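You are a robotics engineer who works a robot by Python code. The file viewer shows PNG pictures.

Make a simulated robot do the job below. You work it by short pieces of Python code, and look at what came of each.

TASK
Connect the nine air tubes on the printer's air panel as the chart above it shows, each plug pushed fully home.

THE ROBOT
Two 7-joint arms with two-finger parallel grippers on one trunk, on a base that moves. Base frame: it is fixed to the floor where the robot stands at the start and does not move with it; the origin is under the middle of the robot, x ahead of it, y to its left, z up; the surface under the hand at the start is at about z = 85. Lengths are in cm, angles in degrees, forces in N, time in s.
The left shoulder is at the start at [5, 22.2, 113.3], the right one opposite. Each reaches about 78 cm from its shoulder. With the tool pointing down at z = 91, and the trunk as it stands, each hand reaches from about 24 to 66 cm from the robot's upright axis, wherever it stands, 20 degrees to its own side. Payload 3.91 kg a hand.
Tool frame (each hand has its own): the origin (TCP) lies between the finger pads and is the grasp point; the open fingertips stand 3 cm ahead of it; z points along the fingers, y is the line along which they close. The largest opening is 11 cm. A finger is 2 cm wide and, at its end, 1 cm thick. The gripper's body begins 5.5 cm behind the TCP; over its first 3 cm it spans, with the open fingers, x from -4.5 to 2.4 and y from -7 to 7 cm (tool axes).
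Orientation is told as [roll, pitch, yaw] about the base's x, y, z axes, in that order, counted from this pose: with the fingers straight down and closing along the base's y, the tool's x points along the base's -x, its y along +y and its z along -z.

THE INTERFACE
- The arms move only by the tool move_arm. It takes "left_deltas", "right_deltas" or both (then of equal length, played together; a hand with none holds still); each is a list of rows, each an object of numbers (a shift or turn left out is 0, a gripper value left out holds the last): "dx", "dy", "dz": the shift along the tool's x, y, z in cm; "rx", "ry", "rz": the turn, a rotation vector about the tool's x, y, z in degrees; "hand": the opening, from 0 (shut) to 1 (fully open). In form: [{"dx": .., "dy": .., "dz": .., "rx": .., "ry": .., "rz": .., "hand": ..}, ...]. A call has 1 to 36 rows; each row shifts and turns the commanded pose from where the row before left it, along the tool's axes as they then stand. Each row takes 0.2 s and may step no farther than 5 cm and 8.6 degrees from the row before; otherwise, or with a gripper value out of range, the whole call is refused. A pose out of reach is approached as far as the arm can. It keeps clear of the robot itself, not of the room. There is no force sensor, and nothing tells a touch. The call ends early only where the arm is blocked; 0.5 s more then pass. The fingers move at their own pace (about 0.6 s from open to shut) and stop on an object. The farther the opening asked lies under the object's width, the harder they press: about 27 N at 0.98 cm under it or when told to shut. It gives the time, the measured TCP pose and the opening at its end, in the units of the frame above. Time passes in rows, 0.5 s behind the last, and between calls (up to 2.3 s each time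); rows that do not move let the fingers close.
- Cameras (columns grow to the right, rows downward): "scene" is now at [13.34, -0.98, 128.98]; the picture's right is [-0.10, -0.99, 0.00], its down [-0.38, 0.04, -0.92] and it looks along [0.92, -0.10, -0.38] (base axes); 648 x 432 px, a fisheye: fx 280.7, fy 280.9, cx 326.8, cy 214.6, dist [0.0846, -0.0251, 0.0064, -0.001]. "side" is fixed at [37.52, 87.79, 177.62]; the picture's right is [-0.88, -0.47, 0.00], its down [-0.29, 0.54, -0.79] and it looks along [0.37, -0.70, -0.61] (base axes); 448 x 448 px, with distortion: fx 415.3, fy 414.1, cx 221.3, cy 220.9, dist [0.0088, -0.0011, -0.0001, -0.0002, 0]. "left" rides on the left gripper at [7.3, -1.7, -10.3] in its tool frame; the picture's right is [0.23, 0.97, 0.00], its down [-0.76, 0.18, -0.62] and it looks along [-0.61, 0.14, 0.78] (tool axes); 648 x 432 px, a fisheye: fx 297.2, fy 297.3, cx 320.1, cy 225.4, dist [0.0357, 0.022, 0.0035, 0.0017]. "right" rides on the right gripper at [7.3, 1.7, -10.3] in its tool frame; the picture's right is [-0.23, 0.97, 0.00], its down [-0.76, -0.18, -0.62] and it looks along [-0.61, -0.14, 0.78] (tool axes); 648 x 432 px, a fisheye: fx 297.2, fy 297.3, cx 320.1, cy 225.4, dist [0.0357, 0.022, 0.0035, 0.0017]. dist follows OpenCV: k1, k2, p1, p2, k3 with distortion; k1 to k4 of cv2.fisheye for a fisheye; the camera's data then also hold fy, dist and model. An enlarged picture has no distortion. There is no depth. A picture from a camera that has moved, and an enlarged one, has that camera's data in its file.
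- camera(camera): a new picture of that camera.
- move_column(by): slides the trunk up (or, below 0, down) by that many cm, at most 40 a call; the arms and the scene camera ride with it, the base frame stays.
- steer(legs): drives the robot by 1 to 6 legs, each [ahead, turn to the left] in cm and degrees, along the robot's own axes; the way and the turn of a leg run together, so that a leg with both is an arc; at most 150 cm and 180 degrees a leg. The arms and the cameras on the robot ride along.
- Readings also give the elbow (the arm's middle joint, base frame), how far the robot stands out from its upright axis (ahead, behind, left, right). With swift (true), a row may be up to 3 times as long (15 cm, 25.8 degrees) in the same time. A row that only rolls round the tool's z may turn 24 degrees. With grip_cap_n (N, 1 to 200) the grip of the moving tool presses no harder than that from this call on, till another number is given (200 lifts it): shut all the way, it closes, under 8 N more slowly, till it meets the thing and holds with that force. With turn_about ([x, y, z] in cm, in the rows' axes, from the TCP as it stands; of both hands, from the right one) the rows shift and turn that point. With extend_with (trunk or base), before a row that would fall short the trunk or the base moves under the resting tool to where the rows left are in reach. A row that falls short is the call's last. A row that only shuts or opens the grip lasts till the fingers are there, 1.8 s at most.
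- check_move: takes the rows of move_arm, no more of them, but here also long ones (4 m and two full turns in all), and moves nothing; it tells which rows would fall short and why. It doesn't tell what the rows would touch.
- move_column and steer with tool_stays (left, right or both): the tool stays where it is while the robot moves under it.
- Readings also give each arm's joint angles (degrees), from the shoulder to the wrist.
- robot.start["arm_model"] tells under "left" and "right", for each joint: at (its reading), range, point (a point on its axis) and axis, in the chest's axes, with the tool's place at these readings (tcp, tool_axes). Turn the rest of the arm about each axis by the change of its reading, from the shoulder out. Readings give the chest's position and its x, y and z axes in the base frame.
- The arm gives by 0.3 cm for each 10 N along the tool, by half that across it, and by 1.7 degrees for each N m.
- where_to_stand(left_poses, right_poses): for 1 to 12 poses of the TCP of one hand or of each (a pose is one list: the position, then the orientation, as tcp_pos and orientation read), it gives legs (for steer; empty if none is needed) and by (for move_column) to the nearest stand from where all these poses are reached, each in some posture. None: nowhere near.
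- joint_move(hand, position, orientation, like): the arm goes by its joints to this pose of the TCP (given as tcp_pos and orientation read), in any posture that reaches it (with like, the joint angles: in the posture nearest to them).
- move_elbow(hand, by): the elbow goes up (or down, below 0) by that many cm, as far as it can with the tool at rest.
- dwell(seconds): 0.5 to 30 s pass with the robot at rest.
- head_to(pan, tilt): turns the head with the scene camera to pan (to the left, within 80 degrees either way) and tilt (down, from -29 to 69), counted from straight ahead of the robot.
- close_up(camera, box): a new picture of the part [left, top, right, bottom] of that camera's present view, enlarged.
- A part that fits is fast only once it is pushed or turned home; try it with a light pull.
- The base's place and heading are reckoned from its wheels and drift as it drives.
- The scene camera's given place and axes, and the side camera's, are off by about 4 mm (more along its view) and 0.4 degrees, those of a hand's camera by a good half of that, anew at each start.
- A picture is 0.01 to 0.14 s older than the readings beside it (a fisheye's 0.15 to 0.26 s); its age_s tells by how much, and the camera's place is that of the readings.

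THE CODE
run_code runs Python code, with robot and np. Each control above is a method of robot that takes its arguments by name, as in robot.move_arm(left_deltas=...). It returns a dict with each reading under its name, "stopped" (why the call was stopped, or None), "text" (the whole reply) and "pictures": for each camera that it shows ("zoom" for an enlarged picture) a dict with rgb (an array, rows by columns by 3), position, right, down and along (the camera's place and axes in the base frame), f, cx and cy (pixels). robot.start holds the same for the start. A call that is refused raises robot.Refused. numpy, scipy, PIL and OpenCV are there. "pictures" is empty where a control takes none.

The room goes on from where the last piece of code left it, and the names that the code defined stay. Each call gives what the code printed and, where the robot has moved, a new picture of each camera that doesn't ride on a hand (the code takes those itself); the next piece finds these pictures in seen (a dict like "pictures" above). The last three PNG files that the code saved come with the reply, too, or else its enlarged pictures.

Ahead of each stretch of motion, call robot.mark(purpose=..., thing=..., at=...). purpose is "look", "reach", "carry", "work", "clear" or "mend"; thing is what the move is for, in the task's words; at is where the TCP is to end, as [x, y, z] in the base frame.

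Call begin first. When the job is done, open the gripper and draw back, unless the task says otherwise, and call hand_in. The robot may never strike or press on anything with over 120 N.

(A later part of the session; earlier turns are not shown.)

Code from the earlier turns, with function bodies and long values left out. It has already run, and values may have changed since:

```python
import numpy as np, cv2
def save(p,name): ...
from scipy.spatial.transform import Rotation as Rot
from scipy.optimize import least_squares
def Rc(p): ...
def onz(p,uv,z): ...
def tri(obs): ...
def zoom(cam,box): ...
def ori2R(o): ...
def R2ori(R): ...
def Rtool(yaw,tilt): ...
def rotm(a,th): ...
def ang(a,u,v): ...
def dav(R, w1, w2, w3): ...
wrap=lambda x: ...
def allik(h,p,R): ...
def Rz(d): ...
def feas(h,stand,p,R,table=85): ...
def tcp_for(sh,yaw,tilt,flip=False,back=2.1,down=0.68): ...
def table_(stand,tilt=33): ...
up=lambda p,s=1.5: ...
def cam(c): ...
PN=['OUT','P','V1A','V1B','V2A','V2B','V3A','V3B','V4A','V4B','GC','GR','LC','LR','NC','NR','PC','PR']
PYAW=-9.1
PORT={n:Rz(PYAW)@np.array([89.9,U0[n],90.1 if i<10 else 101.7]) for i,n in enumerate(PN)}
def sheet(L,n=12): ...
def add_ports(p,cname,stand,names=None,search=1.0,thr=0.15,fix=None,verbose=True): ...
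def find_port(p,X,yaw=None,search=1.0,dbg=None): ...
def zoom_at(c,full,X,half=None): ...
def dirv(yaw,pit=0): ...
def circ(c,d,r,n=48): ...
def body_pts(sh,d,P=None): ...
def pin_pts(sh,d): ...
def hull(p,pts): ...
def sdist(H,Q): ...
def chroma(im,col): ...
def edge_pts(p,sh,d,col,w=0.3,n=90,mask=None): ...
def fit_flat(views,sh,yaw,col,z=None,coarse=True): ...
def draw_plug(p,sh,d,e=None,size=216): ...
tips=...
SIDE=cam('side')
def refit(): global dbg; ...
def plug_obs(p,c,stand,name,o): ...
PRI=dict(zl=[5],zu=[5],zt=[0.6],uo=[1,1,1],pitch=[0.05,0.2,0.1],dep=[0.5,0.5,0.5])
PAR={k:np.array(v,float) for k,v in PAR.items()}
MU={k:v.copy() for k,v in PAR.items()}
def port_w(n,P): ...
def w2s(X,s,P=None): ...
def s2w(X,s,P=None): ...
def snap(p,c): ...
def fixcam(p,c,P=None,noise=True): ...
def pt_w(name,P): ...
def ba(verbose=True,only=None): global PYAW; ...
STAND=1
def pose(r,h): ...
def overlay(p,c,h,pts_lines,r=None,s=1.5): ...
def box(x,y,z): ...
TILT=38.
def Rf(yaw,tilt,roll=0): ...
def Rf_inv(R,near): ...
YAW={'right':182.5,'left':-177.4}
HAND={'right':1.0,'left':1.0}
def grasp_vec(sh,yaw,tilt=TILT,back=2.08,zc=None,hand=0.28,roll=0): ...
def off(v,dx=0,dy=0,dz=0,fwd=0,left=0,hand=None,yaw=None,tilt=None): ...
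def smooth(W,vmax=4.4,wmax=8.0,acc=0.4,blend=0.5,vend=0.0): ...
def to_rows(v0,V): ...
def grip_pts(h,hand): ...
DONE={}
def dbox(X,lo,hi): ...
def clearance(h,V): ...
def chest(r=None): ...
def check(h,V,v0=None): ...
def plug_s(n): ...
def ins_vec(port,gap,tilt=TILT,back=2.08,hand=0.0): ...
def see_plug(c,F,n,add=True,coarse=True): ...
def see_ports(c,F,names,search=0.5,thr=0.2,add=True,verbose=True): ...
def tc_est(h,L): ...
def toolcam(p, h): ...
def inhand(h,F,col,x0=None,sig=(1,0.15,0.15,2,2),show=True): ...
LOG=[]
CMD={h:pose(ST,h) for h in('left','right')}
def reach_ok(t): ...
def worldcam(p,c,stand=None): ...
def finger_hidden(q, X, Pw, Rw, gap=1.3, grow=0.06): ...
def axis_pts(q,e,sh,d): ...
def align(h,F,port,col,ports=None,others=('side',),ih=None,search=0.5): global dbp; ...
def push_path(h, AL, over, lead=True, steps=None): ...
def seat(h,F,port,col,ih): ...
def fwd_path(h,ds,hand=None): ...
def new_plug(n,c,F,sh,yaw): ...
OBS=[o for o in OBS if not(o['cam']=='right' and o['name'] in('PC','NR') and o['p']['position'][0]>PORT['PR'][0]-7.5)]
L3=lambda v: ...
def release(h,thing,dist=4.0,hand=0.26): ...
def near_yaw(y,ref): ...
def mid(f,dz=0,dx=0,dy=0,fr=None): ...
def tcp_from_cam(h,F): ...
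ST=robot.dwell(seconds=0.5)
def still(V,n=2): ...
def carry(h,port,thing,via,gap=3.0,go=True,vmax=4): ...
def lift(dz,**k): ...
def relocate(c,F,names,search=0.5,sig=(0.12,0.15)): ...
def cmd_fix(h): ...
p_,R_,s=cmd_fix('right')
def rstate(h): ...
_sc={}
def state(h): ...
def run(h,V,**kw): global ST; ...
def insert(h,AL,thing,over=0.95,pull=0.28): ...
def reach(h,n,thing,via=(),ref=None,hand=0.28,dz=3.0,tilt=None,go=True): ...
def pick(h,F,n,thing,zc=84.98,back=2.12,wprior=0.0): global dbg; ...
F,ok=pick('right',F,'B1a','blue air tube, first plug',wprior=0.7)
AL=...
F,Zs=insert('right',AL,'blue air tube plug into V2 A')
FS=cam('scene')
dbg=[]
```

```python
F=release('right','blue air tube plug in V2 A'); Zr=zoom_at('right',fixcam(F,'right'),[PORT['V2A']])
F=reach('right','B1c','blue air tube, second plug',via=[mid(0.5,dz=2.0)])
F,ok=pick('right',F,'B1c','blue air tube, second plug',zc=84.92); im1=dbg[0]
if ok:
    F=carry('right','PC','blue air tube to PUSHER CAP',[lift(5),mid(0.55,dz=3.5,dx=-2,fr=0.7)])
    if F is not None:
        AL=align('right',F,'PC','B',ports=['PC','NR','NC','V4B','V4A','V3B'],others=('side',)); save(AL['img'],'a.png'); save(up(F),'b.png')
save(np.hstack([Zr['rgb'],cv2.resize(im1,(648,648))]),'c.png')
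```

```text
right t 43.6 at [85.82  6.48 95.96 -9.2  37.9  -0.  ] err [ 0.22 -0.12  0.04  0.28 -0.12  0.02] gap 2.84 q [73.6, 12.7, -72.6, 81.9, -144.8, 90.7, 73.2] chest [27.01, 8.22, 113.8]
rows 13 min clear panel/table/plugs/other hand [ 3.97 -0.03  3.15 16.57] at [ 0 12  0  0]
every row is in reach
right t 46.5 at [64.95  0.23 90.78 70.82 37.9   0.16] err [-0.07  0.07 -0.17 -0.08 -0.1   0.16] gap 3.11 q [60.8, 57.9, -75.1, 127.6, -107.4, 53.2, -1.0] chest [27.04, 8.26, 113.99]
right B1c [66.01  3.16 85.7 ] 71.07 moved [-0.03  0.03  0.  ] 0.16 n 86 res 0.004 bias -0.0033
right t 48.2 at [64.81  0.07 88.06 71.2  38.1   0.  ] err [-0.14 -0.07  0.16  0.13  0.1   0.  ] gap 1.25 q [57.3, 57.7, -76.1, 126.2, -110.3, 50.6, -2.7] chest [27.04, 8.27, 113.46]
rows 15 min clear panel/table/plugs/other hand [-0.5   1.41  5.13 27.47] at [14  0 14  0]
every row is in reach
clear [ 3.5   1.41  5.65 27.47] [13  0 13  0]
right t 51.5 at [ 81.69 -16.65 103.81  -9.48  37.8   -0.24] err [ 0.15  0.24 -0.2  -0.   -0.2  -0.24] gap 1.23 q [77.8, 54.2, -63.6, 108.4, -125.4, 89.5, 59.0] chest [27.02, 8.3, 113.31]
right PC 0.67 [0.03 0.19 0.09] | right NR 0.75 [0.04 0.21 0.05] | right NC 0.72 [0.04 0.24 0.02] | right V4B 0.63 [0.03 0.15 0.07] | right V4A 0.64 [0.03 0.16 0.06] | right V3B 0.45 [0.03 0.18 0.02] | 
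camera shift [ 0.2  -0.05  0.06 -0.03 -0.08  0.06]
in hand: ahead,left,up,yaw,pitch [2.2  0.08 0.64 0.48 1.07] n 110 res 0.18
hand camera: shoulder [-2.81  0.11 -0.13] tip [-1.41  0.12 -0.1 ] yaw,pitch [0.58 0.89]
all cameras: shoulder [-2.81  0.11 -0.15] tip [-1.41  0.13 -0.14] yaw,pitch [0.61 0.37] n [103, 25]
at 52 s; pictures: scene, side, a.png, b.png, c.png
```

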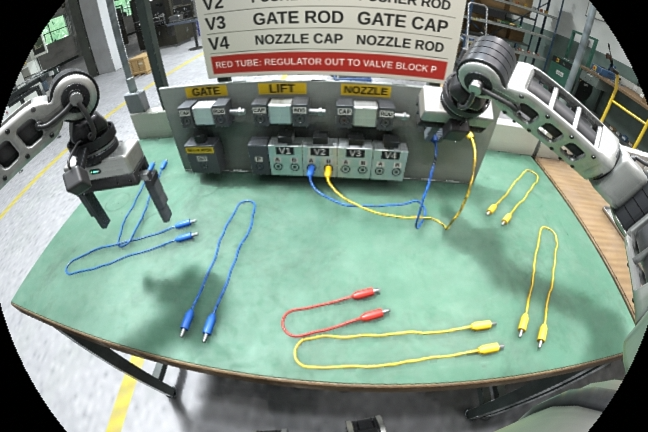

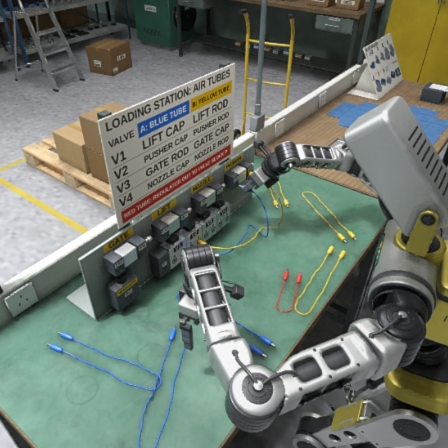

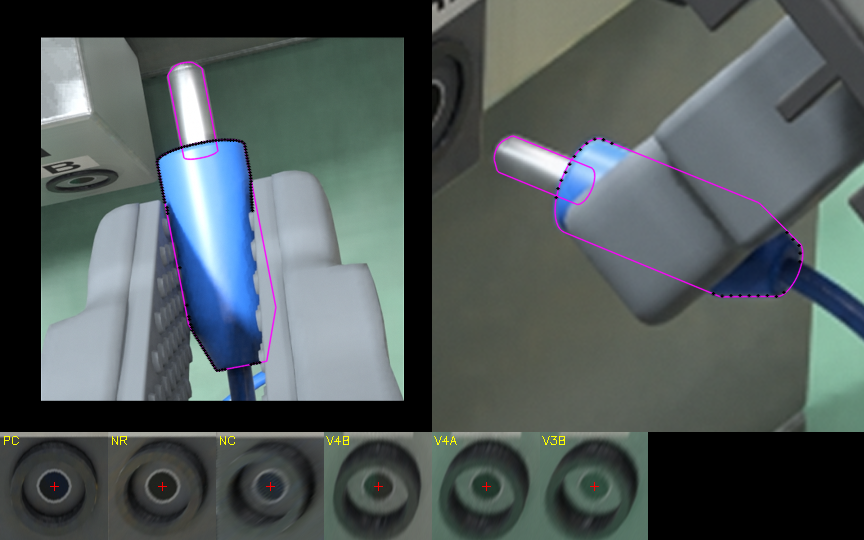

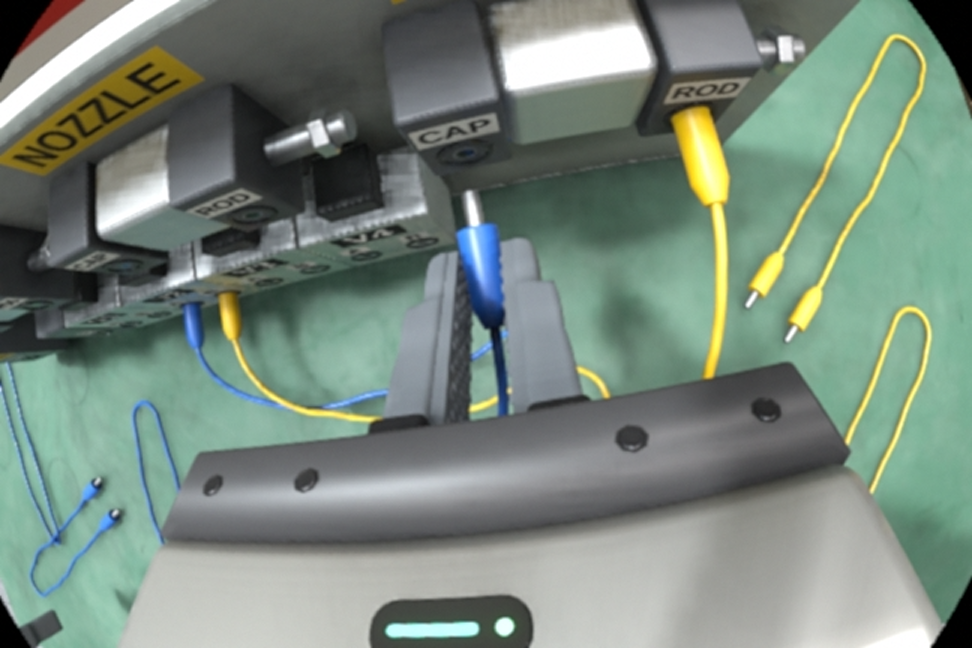

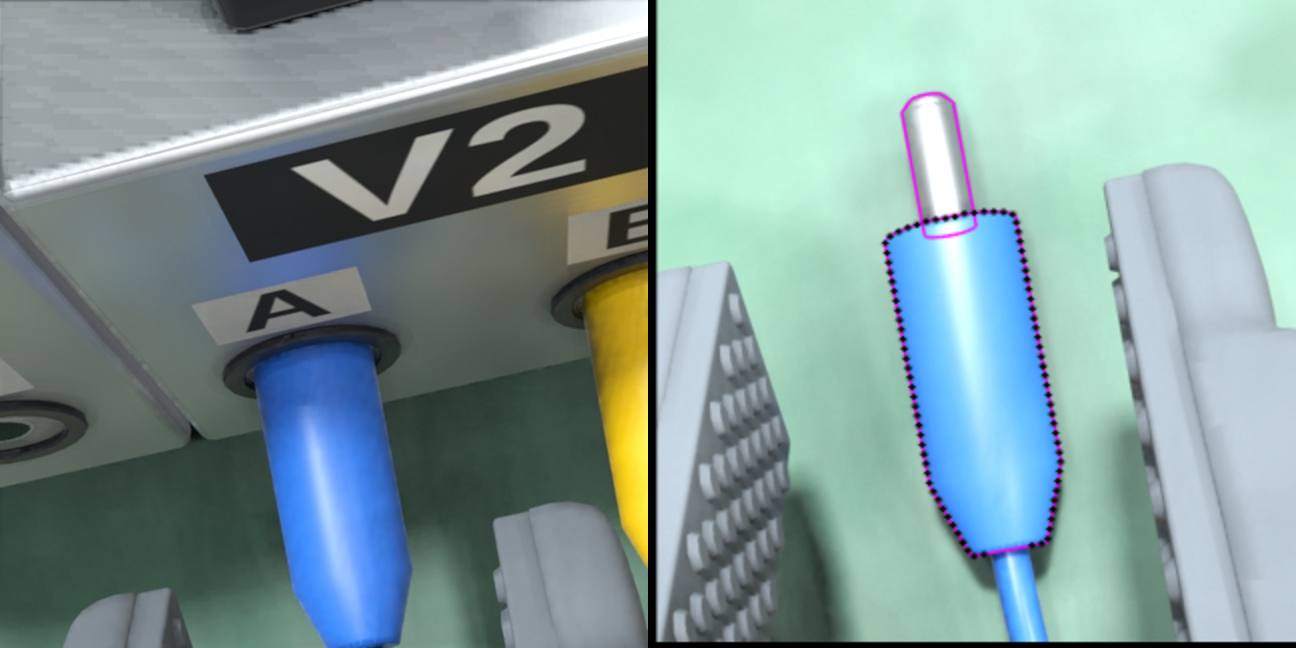

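```python
F,Zs=insert('right',AL,'blue air tube plug into PUSHER CAP'); DONE['PC']='B'
save(Zs,'a.png')
# look ahead (no motion): which stand suits the tubes that are left
def plug_w(n): v=PAR['p_'+n]; return np.r_[v[:2],85.7],v[2]
def standw():
    x,y,hd=ST['robot x, y, heading']; c=s2w(np.array(ST['chest position']),STAND); return np.array([c[0],c[1],hd-PYAW,c[2]])
def fe(h,st,sh,yw,tilt=TILT):
    g=grasp_vec(sh,yw,tilt=tilt,zc=sh[2]-0.7); m,q=feas(h,st,g[:3],Rf(*g[3:6])); return int(m)
def survey(st,plugs,ports):
    print('stand',np.round(st,1))
    print('  ',' '.join('%s %d/%d'%(n,fe('left',st,*plug_w(n)),fe('right',st,*plug_w(n))) for n in plugs))
    print('  ',' '.join('%s %d/%d'%(n,fe('left',st,port_w(n,PAR),0),fe('right',st,port_w(n,PAR),0)) for n in ports))
s0=standw(); rest=[n for n in tips if n[:2] not in('Y1','B1')]; free=[n for n in PN if n not in DONE]
for d in([0,0,0,0],[0,0,-30,0],[4,1,-35,0],[4,1,-35,-5],[4,1,15,0],[4,1,20,-6],[6,1,10,-4]): survey(s0+d,rest,free)
```

```text
right t 54.0 at [ 84.26 -17.26 103.98  -9.26  37.9   -0.08] err [ 0.23  0.15 -0.16  0.21 -0.07 -0.06] gap 1.23 q [79.6, 52.0, -65.1, 101.6, -125.4, 86.7, 55.4] chest [27.18, 8.24, 113.36]
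hand is -0.08 cm from home pose (command -0.28 )
stand [-63.9 -15.6  11.9 113.4]
   Y2a -99/-99 Y2b -99/-99 Y3a -99/35 Y3b -99/35 Y4a 9/5 Y4b 9/-99 B2a 23/3 B2b 25/13 B3a 56/-99 B3b 56/-99 B4a -99/-99 B4b -99/-99 Ra 30/22 Rb 23/22
   OUT 53/-99 P 43/6 V1A 38/18 V1B 32/27 V3A 13/43 V3B 5/44 V4A -5/46 V4B -99/45 GC 54/-99 GR 52/-99 LC 41/12 LR 30/31 NC 14/40 NR -4/40
stand [-63.9 -15.6 -18.1 113.4]
   Y2a -99/-99 Y2b -99/-99 Y3a -99/25 Y3b -99/24 Y4a 29/21 Y4b 26/21 B2a 21/-99 B2b 20/-99 B3a 43/-99 B3b 36/-99 B4a 20/-99 B4b 31/-99 Ra 5/1 Rb 0/3
   OUT 43/-99 P 36/-99 V1A 37/-99 V1B 38/-99 V3A 43/0 V3B 42/8 V4A 41/15 V4B 38/21 GC 44/-99 GR 38/-99 LC 36/-99 LR 39/-99 NC 39/-1 NR 38/14
stand [-59.9 -14.6 -23.1 113.4]
   Y2a -99/-99 Y2b -99/-99 Y3a -99/26 Y3b -99/24 Y4a 23/21 Y4b 21/16 B2a 9/-99 B2b 8/-99 B3a 29/-99 B3b 27/-99 B4a 54/-99 B4b 54/-99 Ra -99/0 Rb -99/1
   OUT 30/-99 P 23/-99 V1A 23/-99 V1B 25/-99 V3A 35/2 V3B 37/9 V4A 37/16 V4B 37/21 GC 31/-99 GR 24/-99 LC 22/-99 LR 26/-25 NC 33/1 NR 35/15
stand [-59.9 -14.6 -23.1 108.4]
   Y2a -99/-99 Y2b -99/-99 Y3a -99/23 Y3b -99/20 Y4a 20/21 Y4b 18/13 B2a 6/-99 B2b 4/-50 B3a 33/-99 B3b 24/-99 B4a 51/-99 B4b 52/-99 Ra -99/0 Rb -99/0
   OUT 29/-99 P 21/-99 V1A 22/-99 V1B 23/-99 V3A 34/3 V3B 35/10 V4A 36/16 V4B 36/22 GC 34/-99 GR 27/-99 LC 25/-99 LR 28/-99 NC 34/0 NR 33/14
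stand [-59.9 -14.6  26.9 113.4]
   Y2a -99/13 Y2b -99/14 Y3a -99/24 Y3b -99/26 Y4a -4/-99 Y4b -3/-99 B2a 24/29 B2b 26/36 B3a 54/-99 B3b 56/-99 B4a -99/-99 B4b -99/-99 Ra 29/18 Rb 27/13
   OUT 39/-99 P 25/36 V1A 19/35 V1B 14/36 V3A -6/30 V3B -15/26 V4A -99/23 V4B -99/21 GC 39/-99 GR 33/22 LC 23/34 LR 11/34 NC -4/31 NR -99/23
stand [-59.9 -14.6  31.9 107.4]
   Y2a -99/15 Y2b -99/15 Y3a -99/21 Y3b -99/23 Y4a -10/-99 Y4b -10/-99 B2a 22/36 B2b 23/43 B3a 49/-99 B3b 53/-99 B4a -99/-99 B4b -99/-99 Ra 23/11 Rb 22/5
   OUT 30/11 P 17/34 V1A 12/33 V1B 6/33 V3A -14/24 V3B -27/20 V4A -99/18 V4B -99/16 GC 27/-99 GR 23/28 LC 13/31 LR 2/30 NC -16/29 NR -99/23
stand [-57.9 -14.6  21.9 109.4]
   Y2a -99/12 Y2b -99/14 Y3a -99/19 Y3b -99/21 Y4a -1/-99 Y4b -2/-99 B2a 25/22 B2b 27/30 B3a 55/-99 B3b 47/-99 B4a -99/-99 B4b -99/-99 Ra 24/18 Rb 18/12
   OUT 52/-99 P 36/30 V1A 30/35 V1B 25/35 V3A 5/29 V3B -2/25 V4A -10/22 V4B -23/19 GC 51/-99 GR 44/13 LC 33/32 LR 21/35 NC 6/32 NR -11/25
at 54 s; pictures: scene, side, a.png
```

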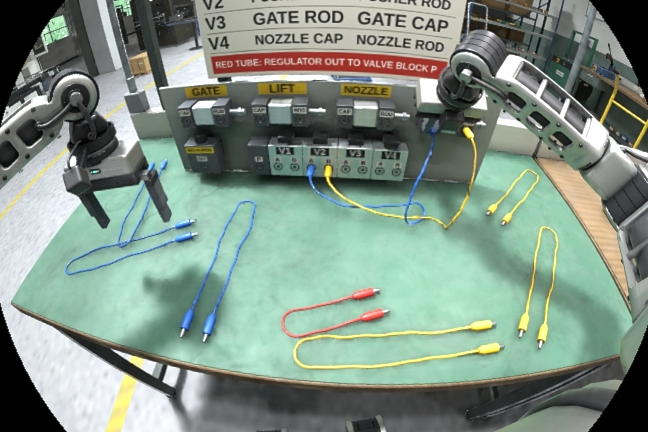

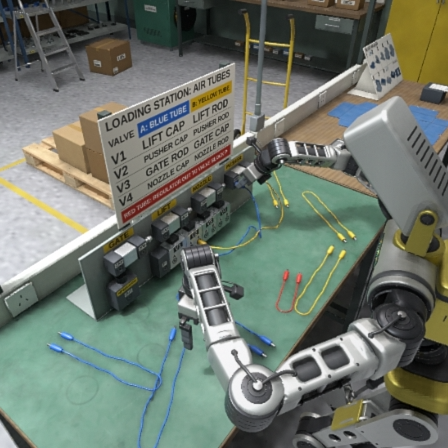

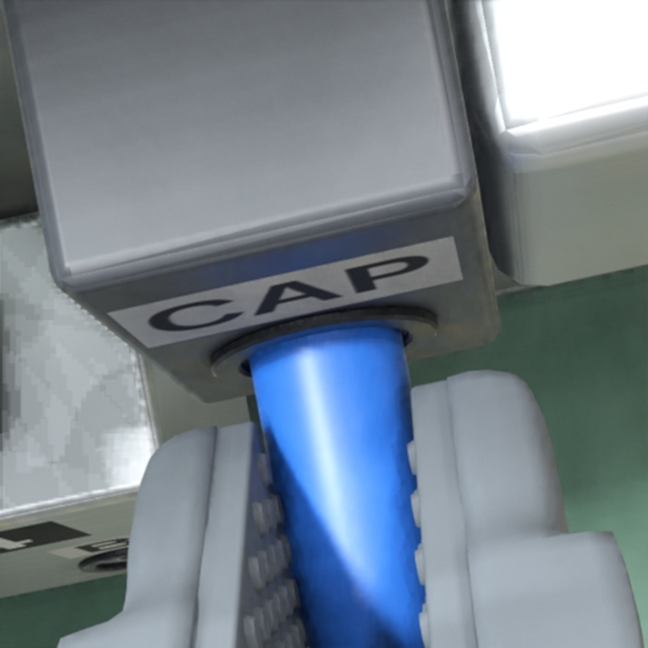

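```python
def wv(a,b,z,yaw,tilt=TILT,hand=0.28): return np.r_[w2s([a,b,z],STAND),yaw+PYAW,tilt,0,hand]
v0=state('right'); a=off(v0,hand=0.26); b=off(a,dz=5,fwd=-3.3); park=wv(-32,-52,106,55,30)
V=np.vstack([[a],smooth([a,b,park])]); t=check('right',V)
if reach_ok(t):
    robot.mark(purpose='clear',thing='blue air tube plug in PUSHER CAP',at=L3(park)); run('right',V)
    CMD['left']=pose(ST,'left')
    F=reach('left','Ra','red air tube, first plug',via=[mid(0.55,dz=2.5,fr=0.65)])
    if F is not None:
        dbg=[];dbp=[]; see_plug('left',F,'Ra',add=False); see_plug('left',F,'Rb',add=False); see_plug('left',F,'Y4a',add=False)
        save(sheet(dbg,3),'a.png'); save(up(F),'b.png')
```

```text
rows 12 min clear panel/table/plugs/other hand [ 0.95 16.16  0.63 40.04] at [0 0 0 1]
every row is in reach
right t 57.2 at [ 52.55 -32.77 105.88  45.5   30.1    0.17] err [-0.09  0.18 -0.12 -0.02  0.1   0.17] gap 3.05 q [86.7, 126.8, -69.3, 126.0, -57.6, 80.6, -41.2] chest [27.07, 8.18, 113.64]
rows 16 min clear panel/table/plugs/other hand [19.79 -0.03 21.04 30.68] at [ 5 15 11 14]
every row is in reach
left t 60.7 at [ 61.57   0.72  91.06 -79.9   38.    -0.  ] err [ 0.15  0.12  0.11  0.15 -0.   -0.  ] gap 3.1 q [73.5, 21.6, -87.8, 115.6, -113.6, 55.8, 13.0] chest [27.1, 8.2, 113.1]
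left Ra [62.16 -2.3  85.7 ] -80.13 moved [0.2  0.19 0.  ] -0.07 n 86 res 0.0079 bias -0.0079
Rb not seen
left Y4a [ 53.09 -20.16  85.7 ] -94.74 moved [0.21 0.31 0.  ] -0.55 n 87 res 0.0061 bias -0.0052
at 61 s; pictures: scene, side, a.png, b.png
```

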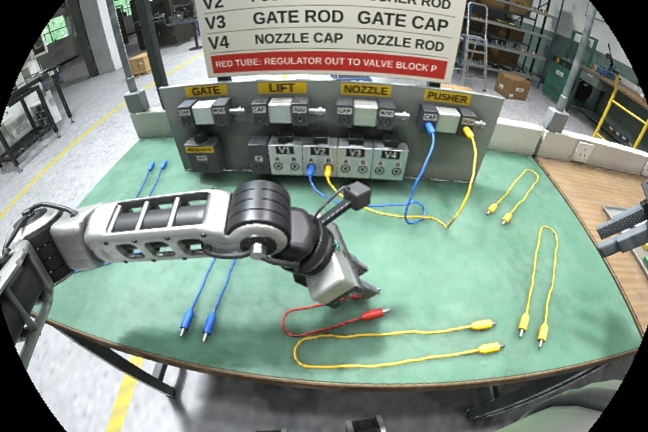

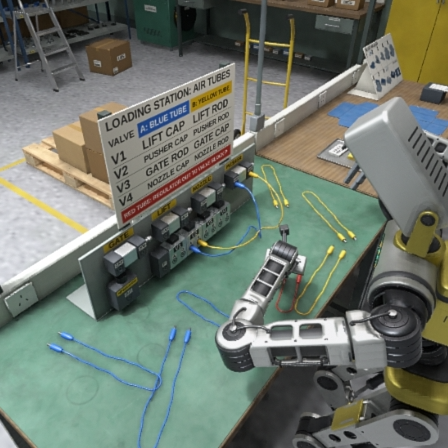

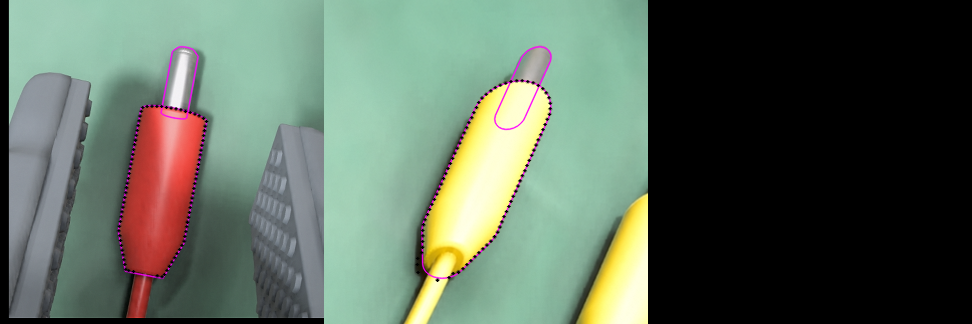

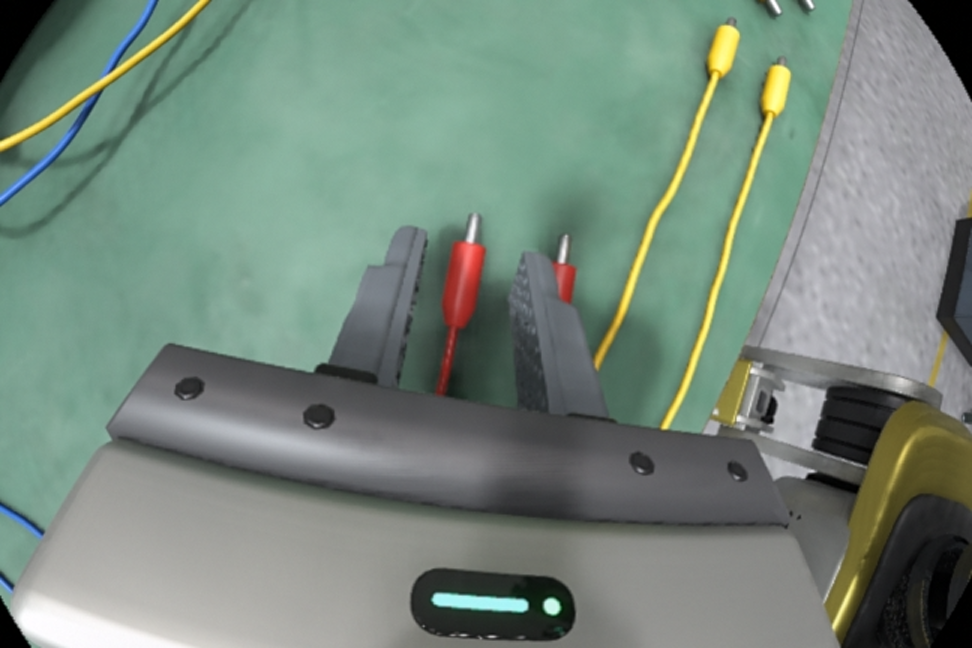

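```python
dbg=[];dbp=[]; see_plug('left',F,'Ra'); see_plug('left',F,'Y4a'); see_plug('left',F,'Y4b')
FS=cam('scene'); see_ports('scene',FS,['OUT','P','V1A','GC','LC','NC','NR','V4B']); see_plug('scene',FS,'Y4a'); see_plug('scene',FS,'Rb')
ba()
F,ok=pick('left',F,'Ra','red air tube, first plug',zc=84.92); im1=dbg[0]
if ok:
    F=carry('left','OUT','red air tube to REGULATOR OUT',[lift(4.5),mid(0.6,dz=3,dx=-1,fr=0.6)])
    if F is not None:
        AL=align('left',F,'OUT','R',ports=['OUT','P','V1A','V1B'],others=('side',)); save(AL['img'],'a.png'); save(up(F),'b.png')
```

```text
left Ra [62.16 -2.3  85.7 ] -80.13 moved [0.2  0.19 0.  ] -0.07 n 86 res 0.0078 bias -0.0078
left Y4a [ 53.09 -20.16  85.7 ] -94.73 moved [0.21 0.31 0.  ] -0.54 n 87 res 0.0061 bias -0.0055
left Y4b [ 49.1  -19.86  85.7 ] -94.78 moved [0.23 0.31 0.  ] -0.57 n 82 res 0.0065 bias -0.0046
scene OUT 0.83 [ 0.    0.02 -0.02] | scene P 0.76 [0.   0.03 0.  ] | scene V1A 0.87 [0.   0.03 0.  ] | scene GC 0.76 [0.01 0.03 0.  ] | scene LC 0.71 [ 0.    0.02 -0.  ] | scene NC 0.66 [0.   0.02 0.  ] | scene NR 0.65 [ 0.    0.01 -0.  ] | scene V4B 0.65 [0.   0.02 0.01] | 
scene Y4a [ 52.85 -20.45  85.7 ] -94.37 moved [-0.03  0.03  0.  ] -0.19 n 54 res 0.0072 bias 0.0036
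scene Rb [57.98 -3.17 85.7 ] -79.91 moved [-0.04  0.01  0.  ] 0.23 n 85 res 0.0036 bias -0.002
zl [89.83] +- [0.11]
zu [101.63] +- [0.1]
zt [85.53] +- [0.1]
uo [18.49  4.3  19.6 ] +- [0.02 0.01 0.01]
pitch [ 3.8 17.   8.2] +- [0. 0. 0.]
dep [-0. -0. -0.] +- [0. 0. 0.]
m_scene [ 0.08 -0.18  0.03  0.    0.46 -0.07] +- [0.08 0.08 0.1  0.07 0.07 0.06]
m_side [ 0.04  0.25  0.04 -0.15  0.22 -0.08] +- [0.2  0.14 0.14 0.05 0.09 0.08]
m_left [ 0.24  0.08  0.06  0.06 -0.   -0.02] +- [0.07 0.08 0.11 0.12 0.1  0.09]
m_right [-0.09 -0.18  0.22 -0.08  0.03  0.01] +- [0.04 0.05 0.11 0.07 0.06 0.08]
s0 [92.98 12.94 -9.4 ] +- [0.09 0.12 0.11]
s1 [92.81 13.13 -9.47] +- [0.05 0.04 0.08]
left Ra [62.03 -2.4  85.7 ] -80.14 moved [0.01 0.03 0.  ] -0.08 n 86 res 0.0109 bias -0.0109
left t 62.4 at [ 61.26   0.7   87.99 -79.96  38.4   -0.08] err [-0.24 -0.04  0.09  0.18  0.4  -0.08] gap 1.28 q [69.6, 22.0, -90.1, 114.2, -117.9, 52.9, 12.0] chest [27.1, 8.19, 113.1]
rows 15 min clear panel/table/plugs/other hand [-0.5   1.54 13.92 30.81] at [14  0  6  0]
every row is in reach
clear [ 3.5   1.54 13.92 30.81] [13  0  6  0]
left t 65.7 at [90.08 31.95 92.2  -9.89 37.9   0.39] err [ 0.28 -0.44  0.09 -0.42 -0.1   0.39] gap 1.28 q [75.3, 39.1, -78.0, 78.4, -120.5, 56.7, 31.1] chest [27.06, 8.27, 113.3]
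left OUT 0.65 [ 0.    0.02 -0.28] | left P 0.7 [-0.05 -0.27 -0.34] | left V1A 0.51 [-0.06 -0.33 -0.32] | left V1B 0.49 [-0.07 -0.44 -0.34] | 
camera shift [ 0.05 -0.09 -0.01  0.05  0.03 -0.04]
in hand: ahead,left,up,yaw,pitch [ 2.14  0.06  0.46 -0.28 -0.61] n 132 res 0.4
hand camera: shoulder [-2.57 -0.55 -0.17] tip [-1.17 -0.57 -0.19] yaw,pitch [-0.76 -0.77]
all cameras: shoulder [-2.57 -0.55 -0.16] tip [-1.17 -0.57 -0.18] yaw,pitch [-0.78 -0.7 ] n [126, 0]
at 66 s; pictures: scene, side, a.png, b.png
```

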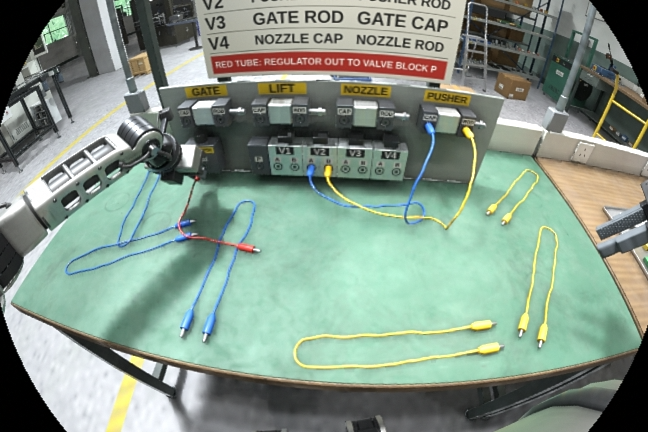

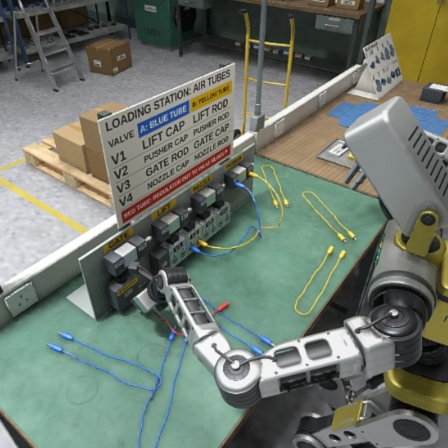

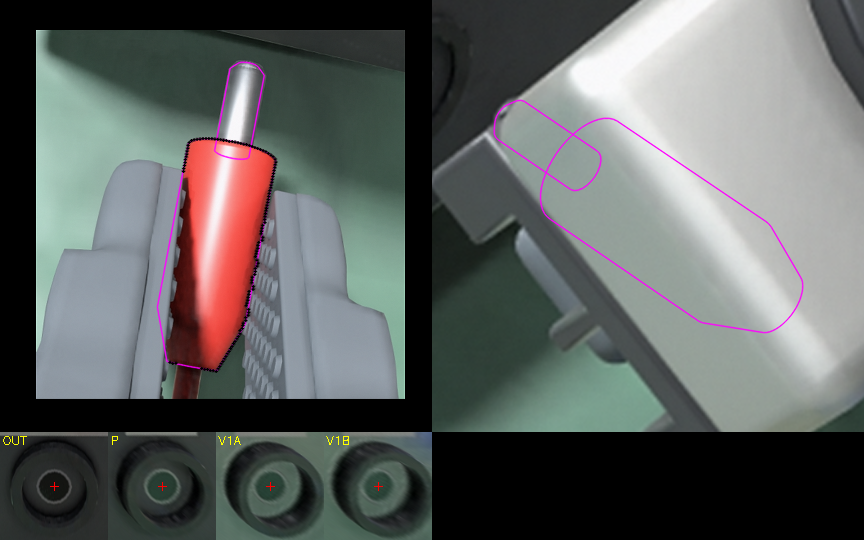

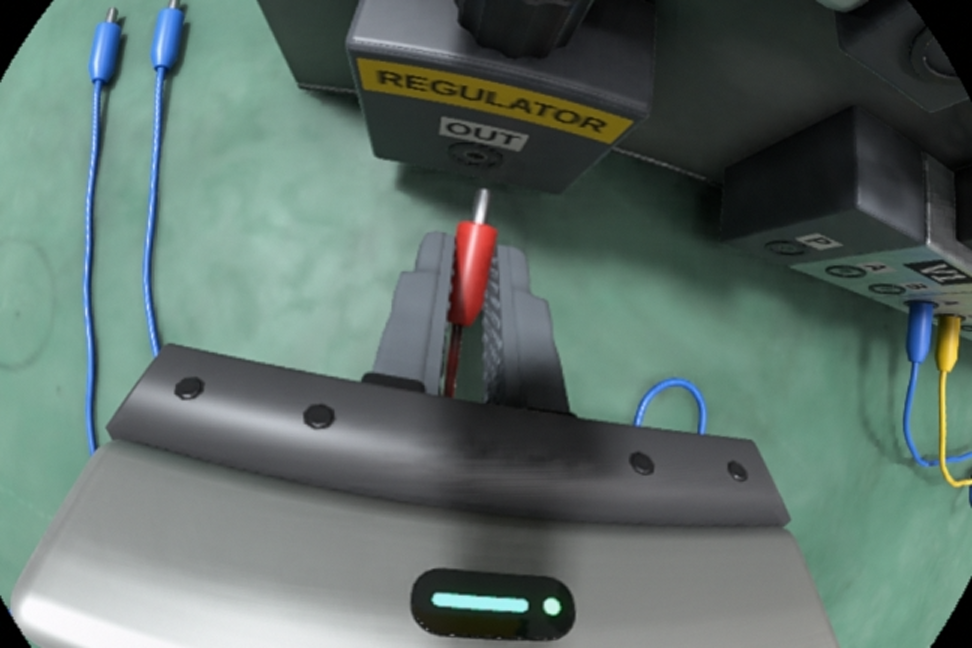

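```python
ZT=float(PAR['zt'][0]-0.7)
F,Zs=insert('left',AL,'red air tube plug into REGULATOR OUT'); DONE['OUT']='R'
FS=cam('scene'); Zq=zoom('scene',[165,190,273,298])
save(np.hstack([Zs['rgb'],Zq['rgb']]),'a.png')
```

```text
left t 68.6 at [ 92.59  32.05  92.25 -10.04  37.8    0.08] err [ 0.16 -0.3  -0.13 -0.26 -0.13 -0.22] gap 1.28 q [76.0, 34.8, -77.3, 69.5, -117.9, 55.2, 25.7] chest [27.11, 8.25, 113.3]
hand is -0.08 cm from home pose (command -0.28 )
at 69 s; pictures: scene, side, a.png
```

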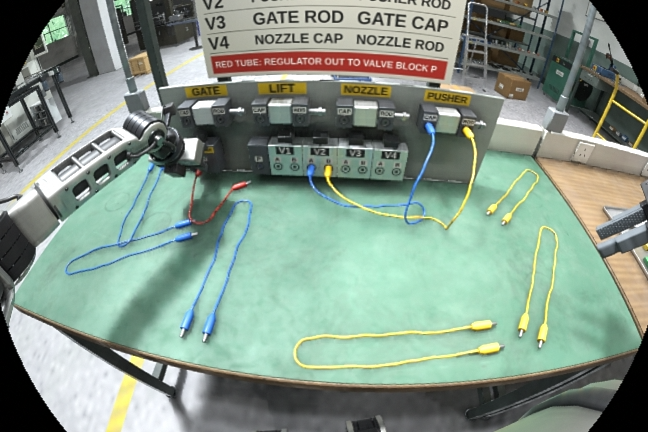

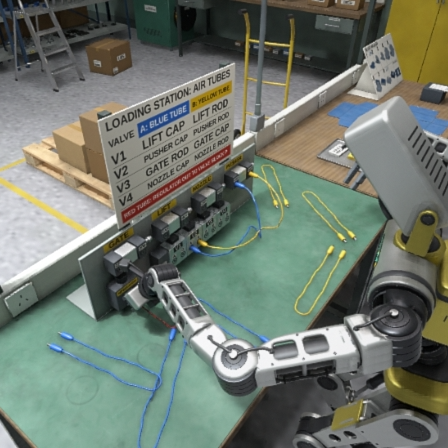

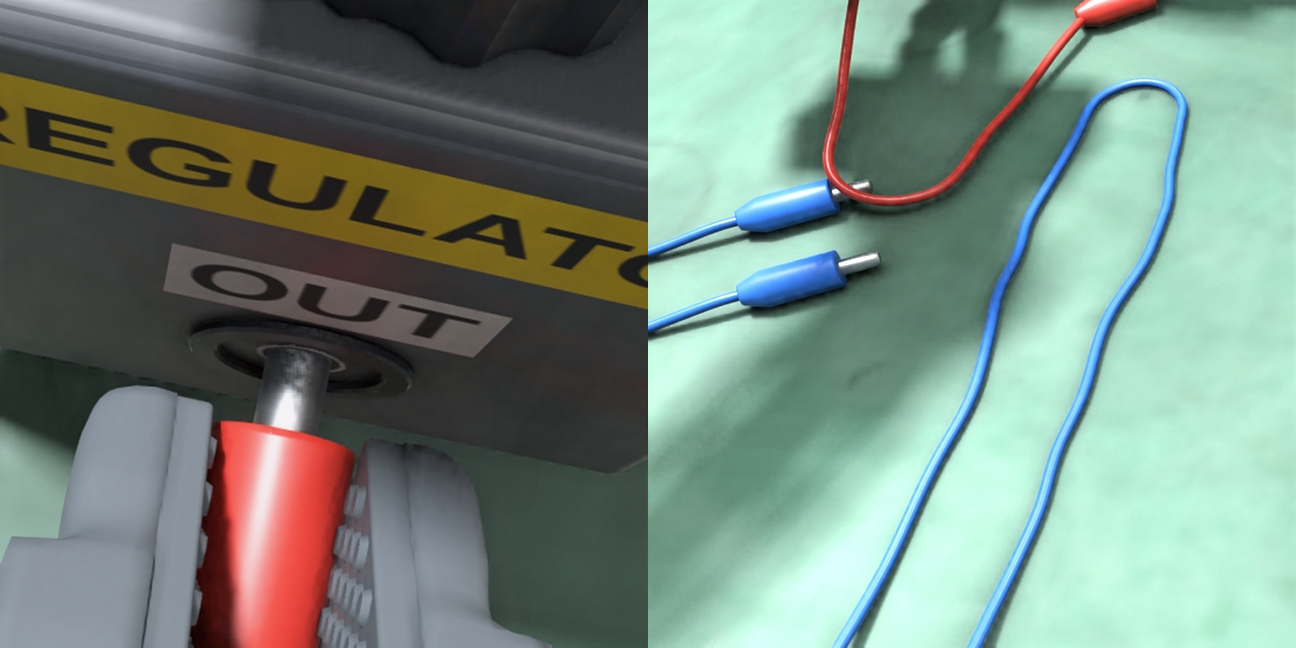

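```python
del DONE['OUT']
F=cam('left'); dbg=[]
ih,p=inhand('left',F,'R',x0=[1.35,0.06,0.8,0,0],sig=(1,0.15,1,3,20))
print(dbg[0].shape); im=dbg[0]
FS=cam('scene'); Zq=zoom_at('scene',fixcam(FS,'scene'),[PORT['OUT']],half=27); Zs2=zoom_at('side',SIDE,[PORT['OUT']],half=25)
save(np.hstack([im,Zq['rgb']]),'a.png'); save(up(Zs2,2),'b.png'); save(up(F),'c.png')
```

```text
in hand: ahead,left,up,yaw,pitch [ 1.5   0.08  0.55 -0.26  2.95] n 116 res 0.29
(648, 648, 3)
at 69 s; pictures: a.png, b.png, c.png
```

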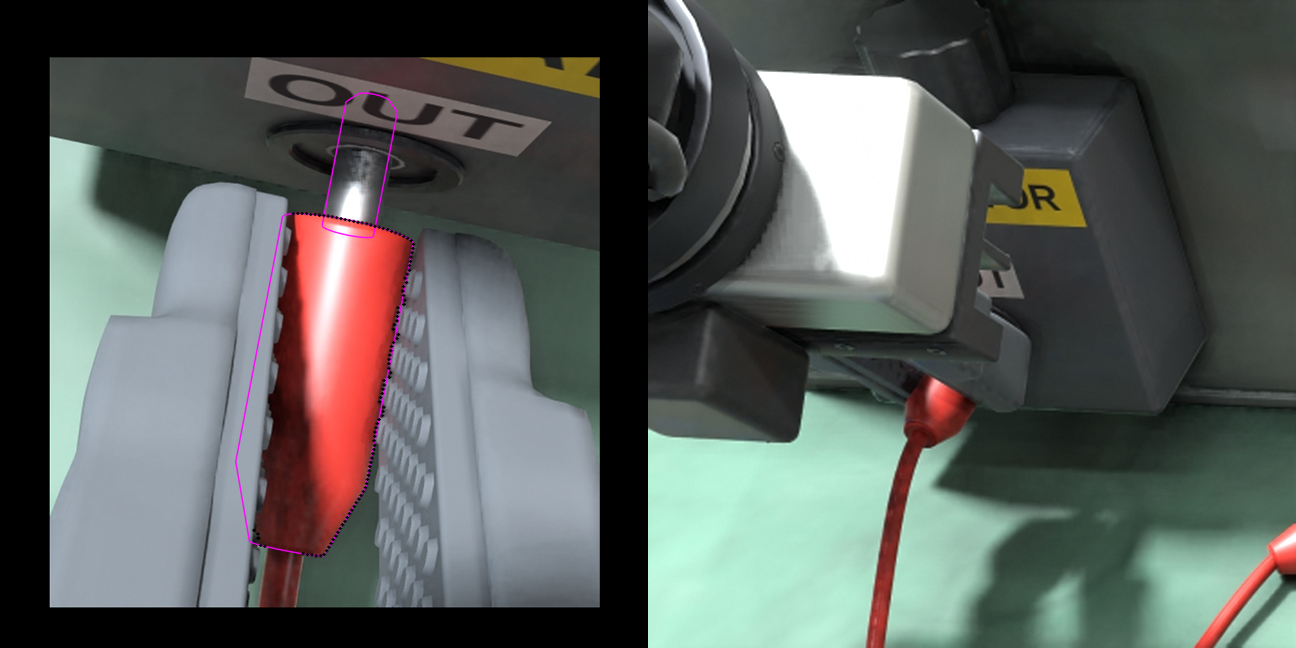

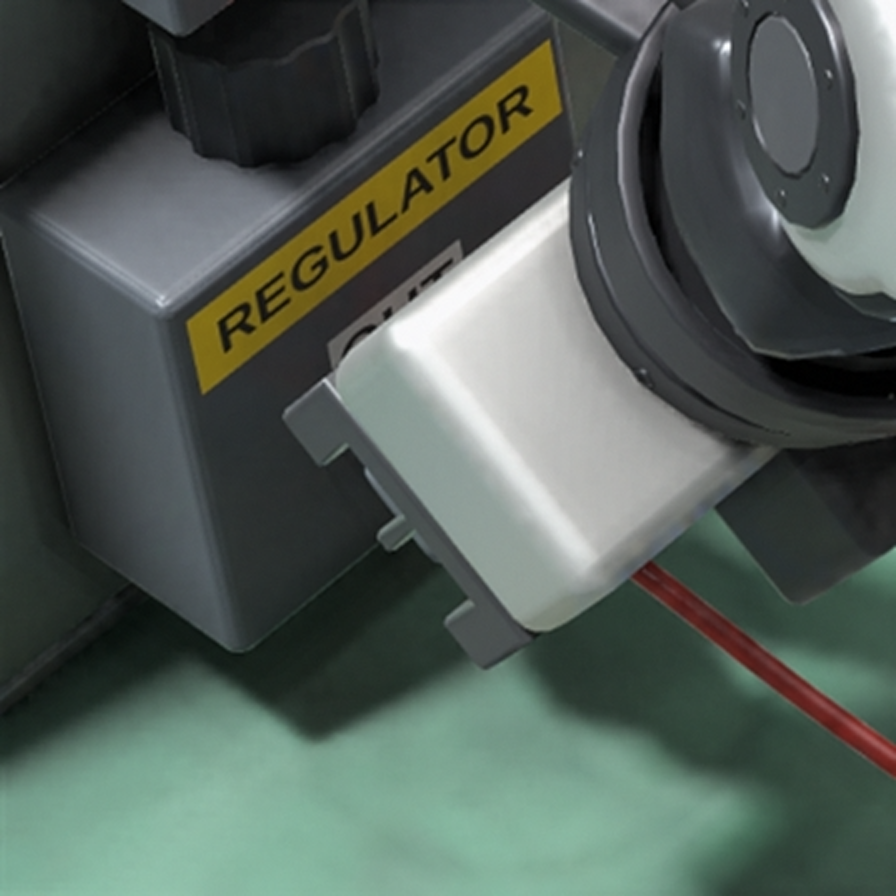

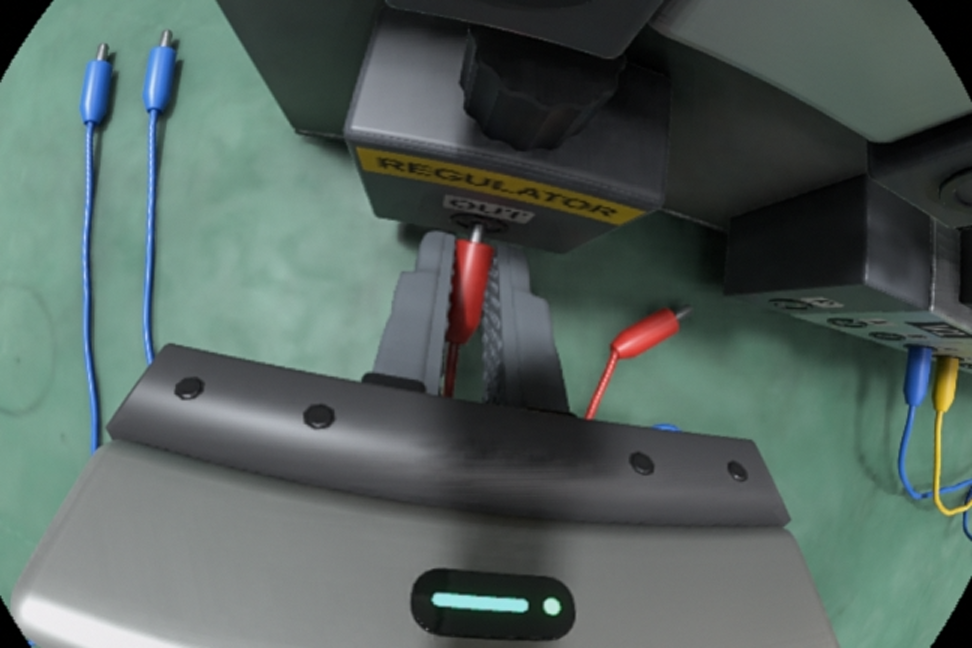

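```python
dbp=[]; relocate('scene',FS,['P','V1A','V1B','LC','LR','GR','NC'])
def align(h,F,port,col,ports=None,others=('side',),ih=None,search=0.5,sig=(1,0.15,0.15,2,2)):
    global dbp
    dbp=[]; Xp=port_w(port,PAR)
    if ports is None:
        ports=[n for n in PN if n not in DONE and abs(port_w(n,PAR)[1]-Xp[1])<(17.5 if Xp[2]>95 else 15) and (port_w(n,PAR)[2]>95)==(Xp[2]>95)]
    ob=see_ports(h,F,ports,search=search,thr=0.33); k=snap(F,h)
    PAR[k]=np.zeros(6);MU[k]=np.zeros(6);PRI[k]=[0.09]*3+[0.12]*3
    if ob: ba(0,only=lambda kk:kk==k)
    print('camera shift',PAR[k])
    ih,p=inhand(h,F,col,x0=ih,show=False,sig=sig); qt=toolcam(p,h); qw=worldcam(p,h)
    A=Rc(qw).T@Rc(qt); t=qw['position']-A@qt['position']
    Rw=A@Rf(0,TILT); Pw=t-Rw@np.array([-1,0,3.])
    sh=A@ih[:3]+t; d=A@dirv(ih[3],ih[4]); x0=np.r_[sh,np.degrees(np.arctan2(d[1],d[0])),np.degrees(np.arcsin(d[2]))]
    print('hand camera: shoulder',sh-Xp,'tip',sh+1.4*d-Xp,'yaw,pitch',x0[3:])
    Q=[qw]
    for c in others:
        Fc=cam(c); Q.append(worldcam(zoom_at(c,worldcam(Fc,c),[sh],half=20 if c=='side' else 27),c))
    x=x0.copy()
    for w in(0.25,0.12,0.08):
        EP=[]
        for i,q in enumerate(Q):
            e,sc=edge_pts(q,x[:3],dirv(*x[3:]),col,w,n=200 if i==0 else 90)
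            if len(e): e=e[~finger_hidden(q,axis_pts(q,e,x[:3],dirv(*x[3:])),Pw,Rw,grow=0.05 if i else -0.06)]
            EP.append((e,sc))
        f=lambda x:np.concatenate([sdist(hull(q,body_pts(x[:3],dirv(*x[3:]))),e)/sc/(0.015 if i==0 else 0.015) for i,(q,(e,sc)) in enumerate(zip(Q,EP)) if len(e)]+[(x-x0)/[0.2,0.2,0.2,1,1]])
        s=least_squares(f,x,loss='cauchy',x_scale=[1,1,1,20,20]); x=s.x
    d=dirv(*x[3:]); print('all cameras: shoulder',x[:3]-Xp,'tip',x[:3]+1.4*d-Xp,'yaw,pitch',x[3:],'n',[len(e) for e,_ in EP])
    img=np.hstack([draw_plug(q,x[:3],d,e,432) for q,(e,sc) in zip(Q,EP)])
    if dbp: img=np.vstack([img,sheet(dbp,4*len(Q))])
    return dict(x=x,x0=x0,Pw=Pw,Rw=Rw,img=img,port=port,Xp=Xp,ih=ih)
AL1=align('left',F,'OUT','R',ports=['P','V1A','V1B'],others=('scene',),ih=ih,search=0.7,sig=(1,0.15,0.5,2,8))
save(AL1['img'],'a.png')
q=fixcam(FS,'scene'); qh=fixcam(F,'left')
for a,b in [((244,184.5),(448,213)),((233,187.5),(410,234))]:
    X,e=tri([(q,a),(qh,b)]); print(s2w(X,STAND),e)
save(np.hstack([zoom('scene',[210,160,264,214])['rgb'],zoom('left',[385,165,493,273])['rgb']]),'b.png')
```

```text
scene P 0.73 [0.   0.01 0.01] | scene V1A 0.76 [0.   0.01 0.01] | scene V1B 0.69 [0.   0.02 0.02] | scene LC 0.68 [0.   0.01 0.  ] | scene LR 0.68 [ 0.  0. -0.] | scene GR 0.7 [0.   0.01 0.  ] | scene NC 0.67 [ 0.  0. -0.] | 
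scene shift [-0.01 -0.02 -0.01 -0.02  0.02 -0.01]
left P 0.4 [ 0.04  0.23 -0.31] | left V1A 0.55 [-0.01 -0.03 -0.39] | left V1B 0.48 [-0.05 -0.28 -0.48] | 
camera shift [ 0.27  0.01 -0.08  0.03  0.09 -0.06]
in hand: ahead,left,up,yaw,pitch [ 1.49  0.08  0.58 -0.25  2.9 ] n 115 res 0.29
hand camera: shoulder [-0.92 -0.04  0.13] tip [ 0.47 -0.06  0.19] yaw,pitch [-0.69  2.75]
all cameras: shoulder [-0.91 -0.06  0.03] tip [ 0.49 -0.08  0.08] yaw,pitch [-0.74  2.16] n [111, 41]
[-1.7   8.19 85.88] [0.302910324560971, 0.3029103245609643]
[-3.45 10.68 85.91] [0.0927669156627207, 0.09276691566271732]
at 69 s; pictures: a.png, b.png
```

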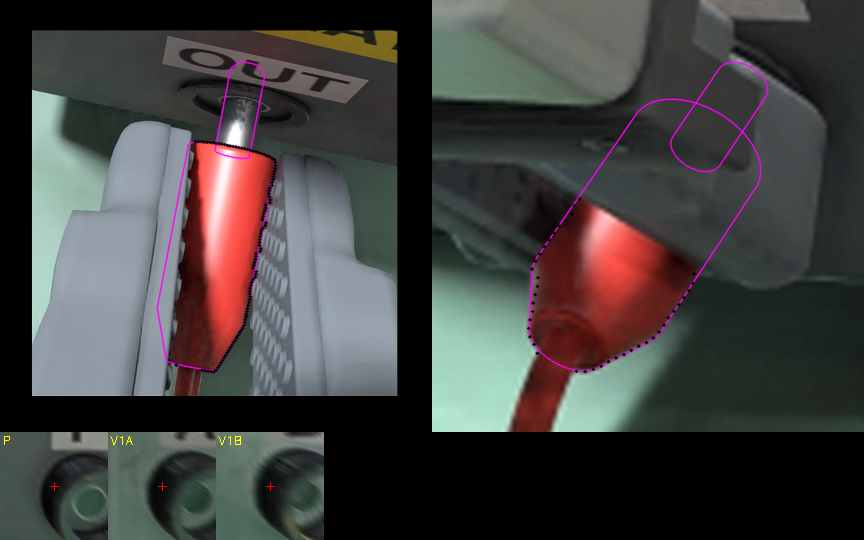

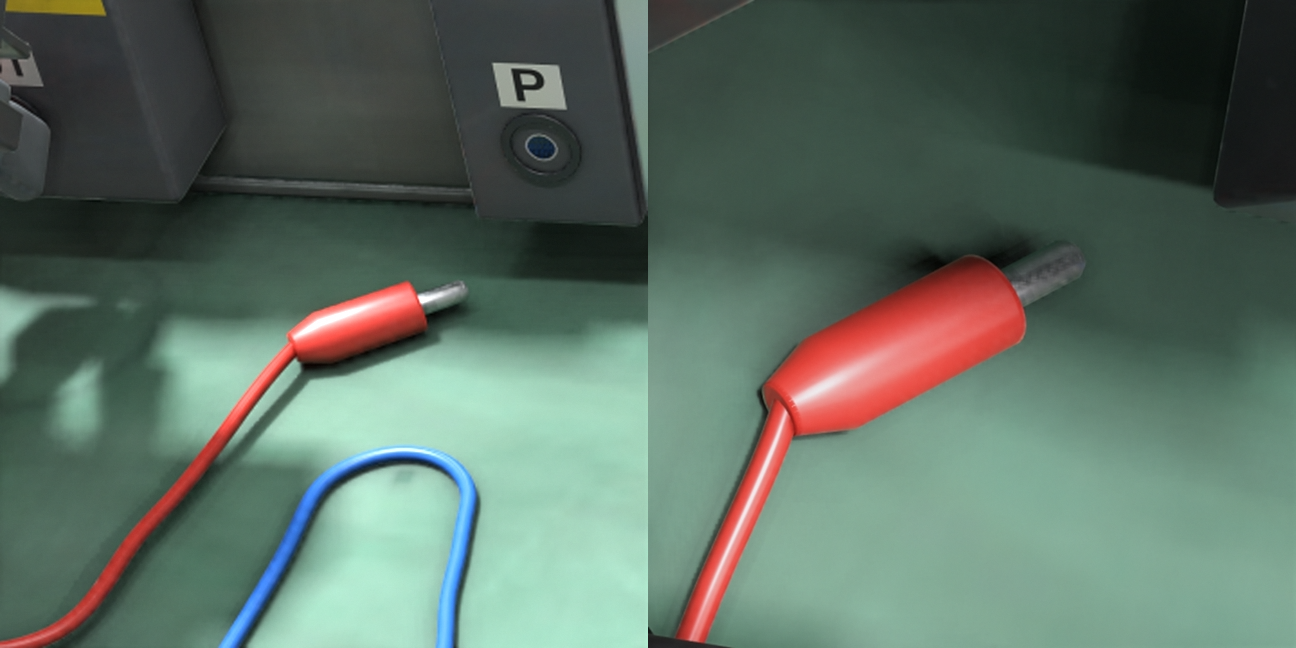

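```python
k=snap(F,'left'); OBS=[o for o in OBS if snap(o['p'],o['cam'])!=k]; PAR[k]=np.zeros(6)
v0=state('left'); d=dirv(PYAW)
def fw(v,s,dz=0,hand=None,left=0):
    v=off(v,dz=dz,hand=hand); v[:3]+=s*dirv(PYAW)+left*dirv(PYAW+90); return v
a=fw(v0,0.5); b=off(a,hand=0.17); c=fw(b,-0.5,-0.15); e=fw(b,-0.95,-0.3); f=off(e,hand=0)
robot.mark(purpose='mend',thing='red air tube plug in REGULATOR OUT, new grip',at=L3(f))
F=run('left',np.array([a,a,b,c,e,e,f]))
dbg=[]; ih,p=inhand('left',F,'R',x0=[2.3,0.06,0.85,0,2],sig=(1,0.15,0.5,3,8))
FS=cam('scene'); Zq=zoom_at('scene',fixcam(FS,'scene'),[PORT['OUT']],half=27)
save(np.hstack([dbg[0],Zq['rgb']]),'a.png')
```

```text
left t 71.2 at [ 92.06  32.09  92.09 -10.14  38.1    0.08] err [ 0.07 -0.33  0.01 -0.36  0.17 -0.22] gap 1.27 q [76.3, 36.1, -78.9, 71.2, -117.5, 54.3, 26.7] chest [27.02, 8.19, 113.44]
in hand: ahead,left,up,yaw,pitch [ 2.19  0.06  0.65 -0.57  2.64] n 133 res 0.25
at 71 s; pictures: scene, side, a.png
```

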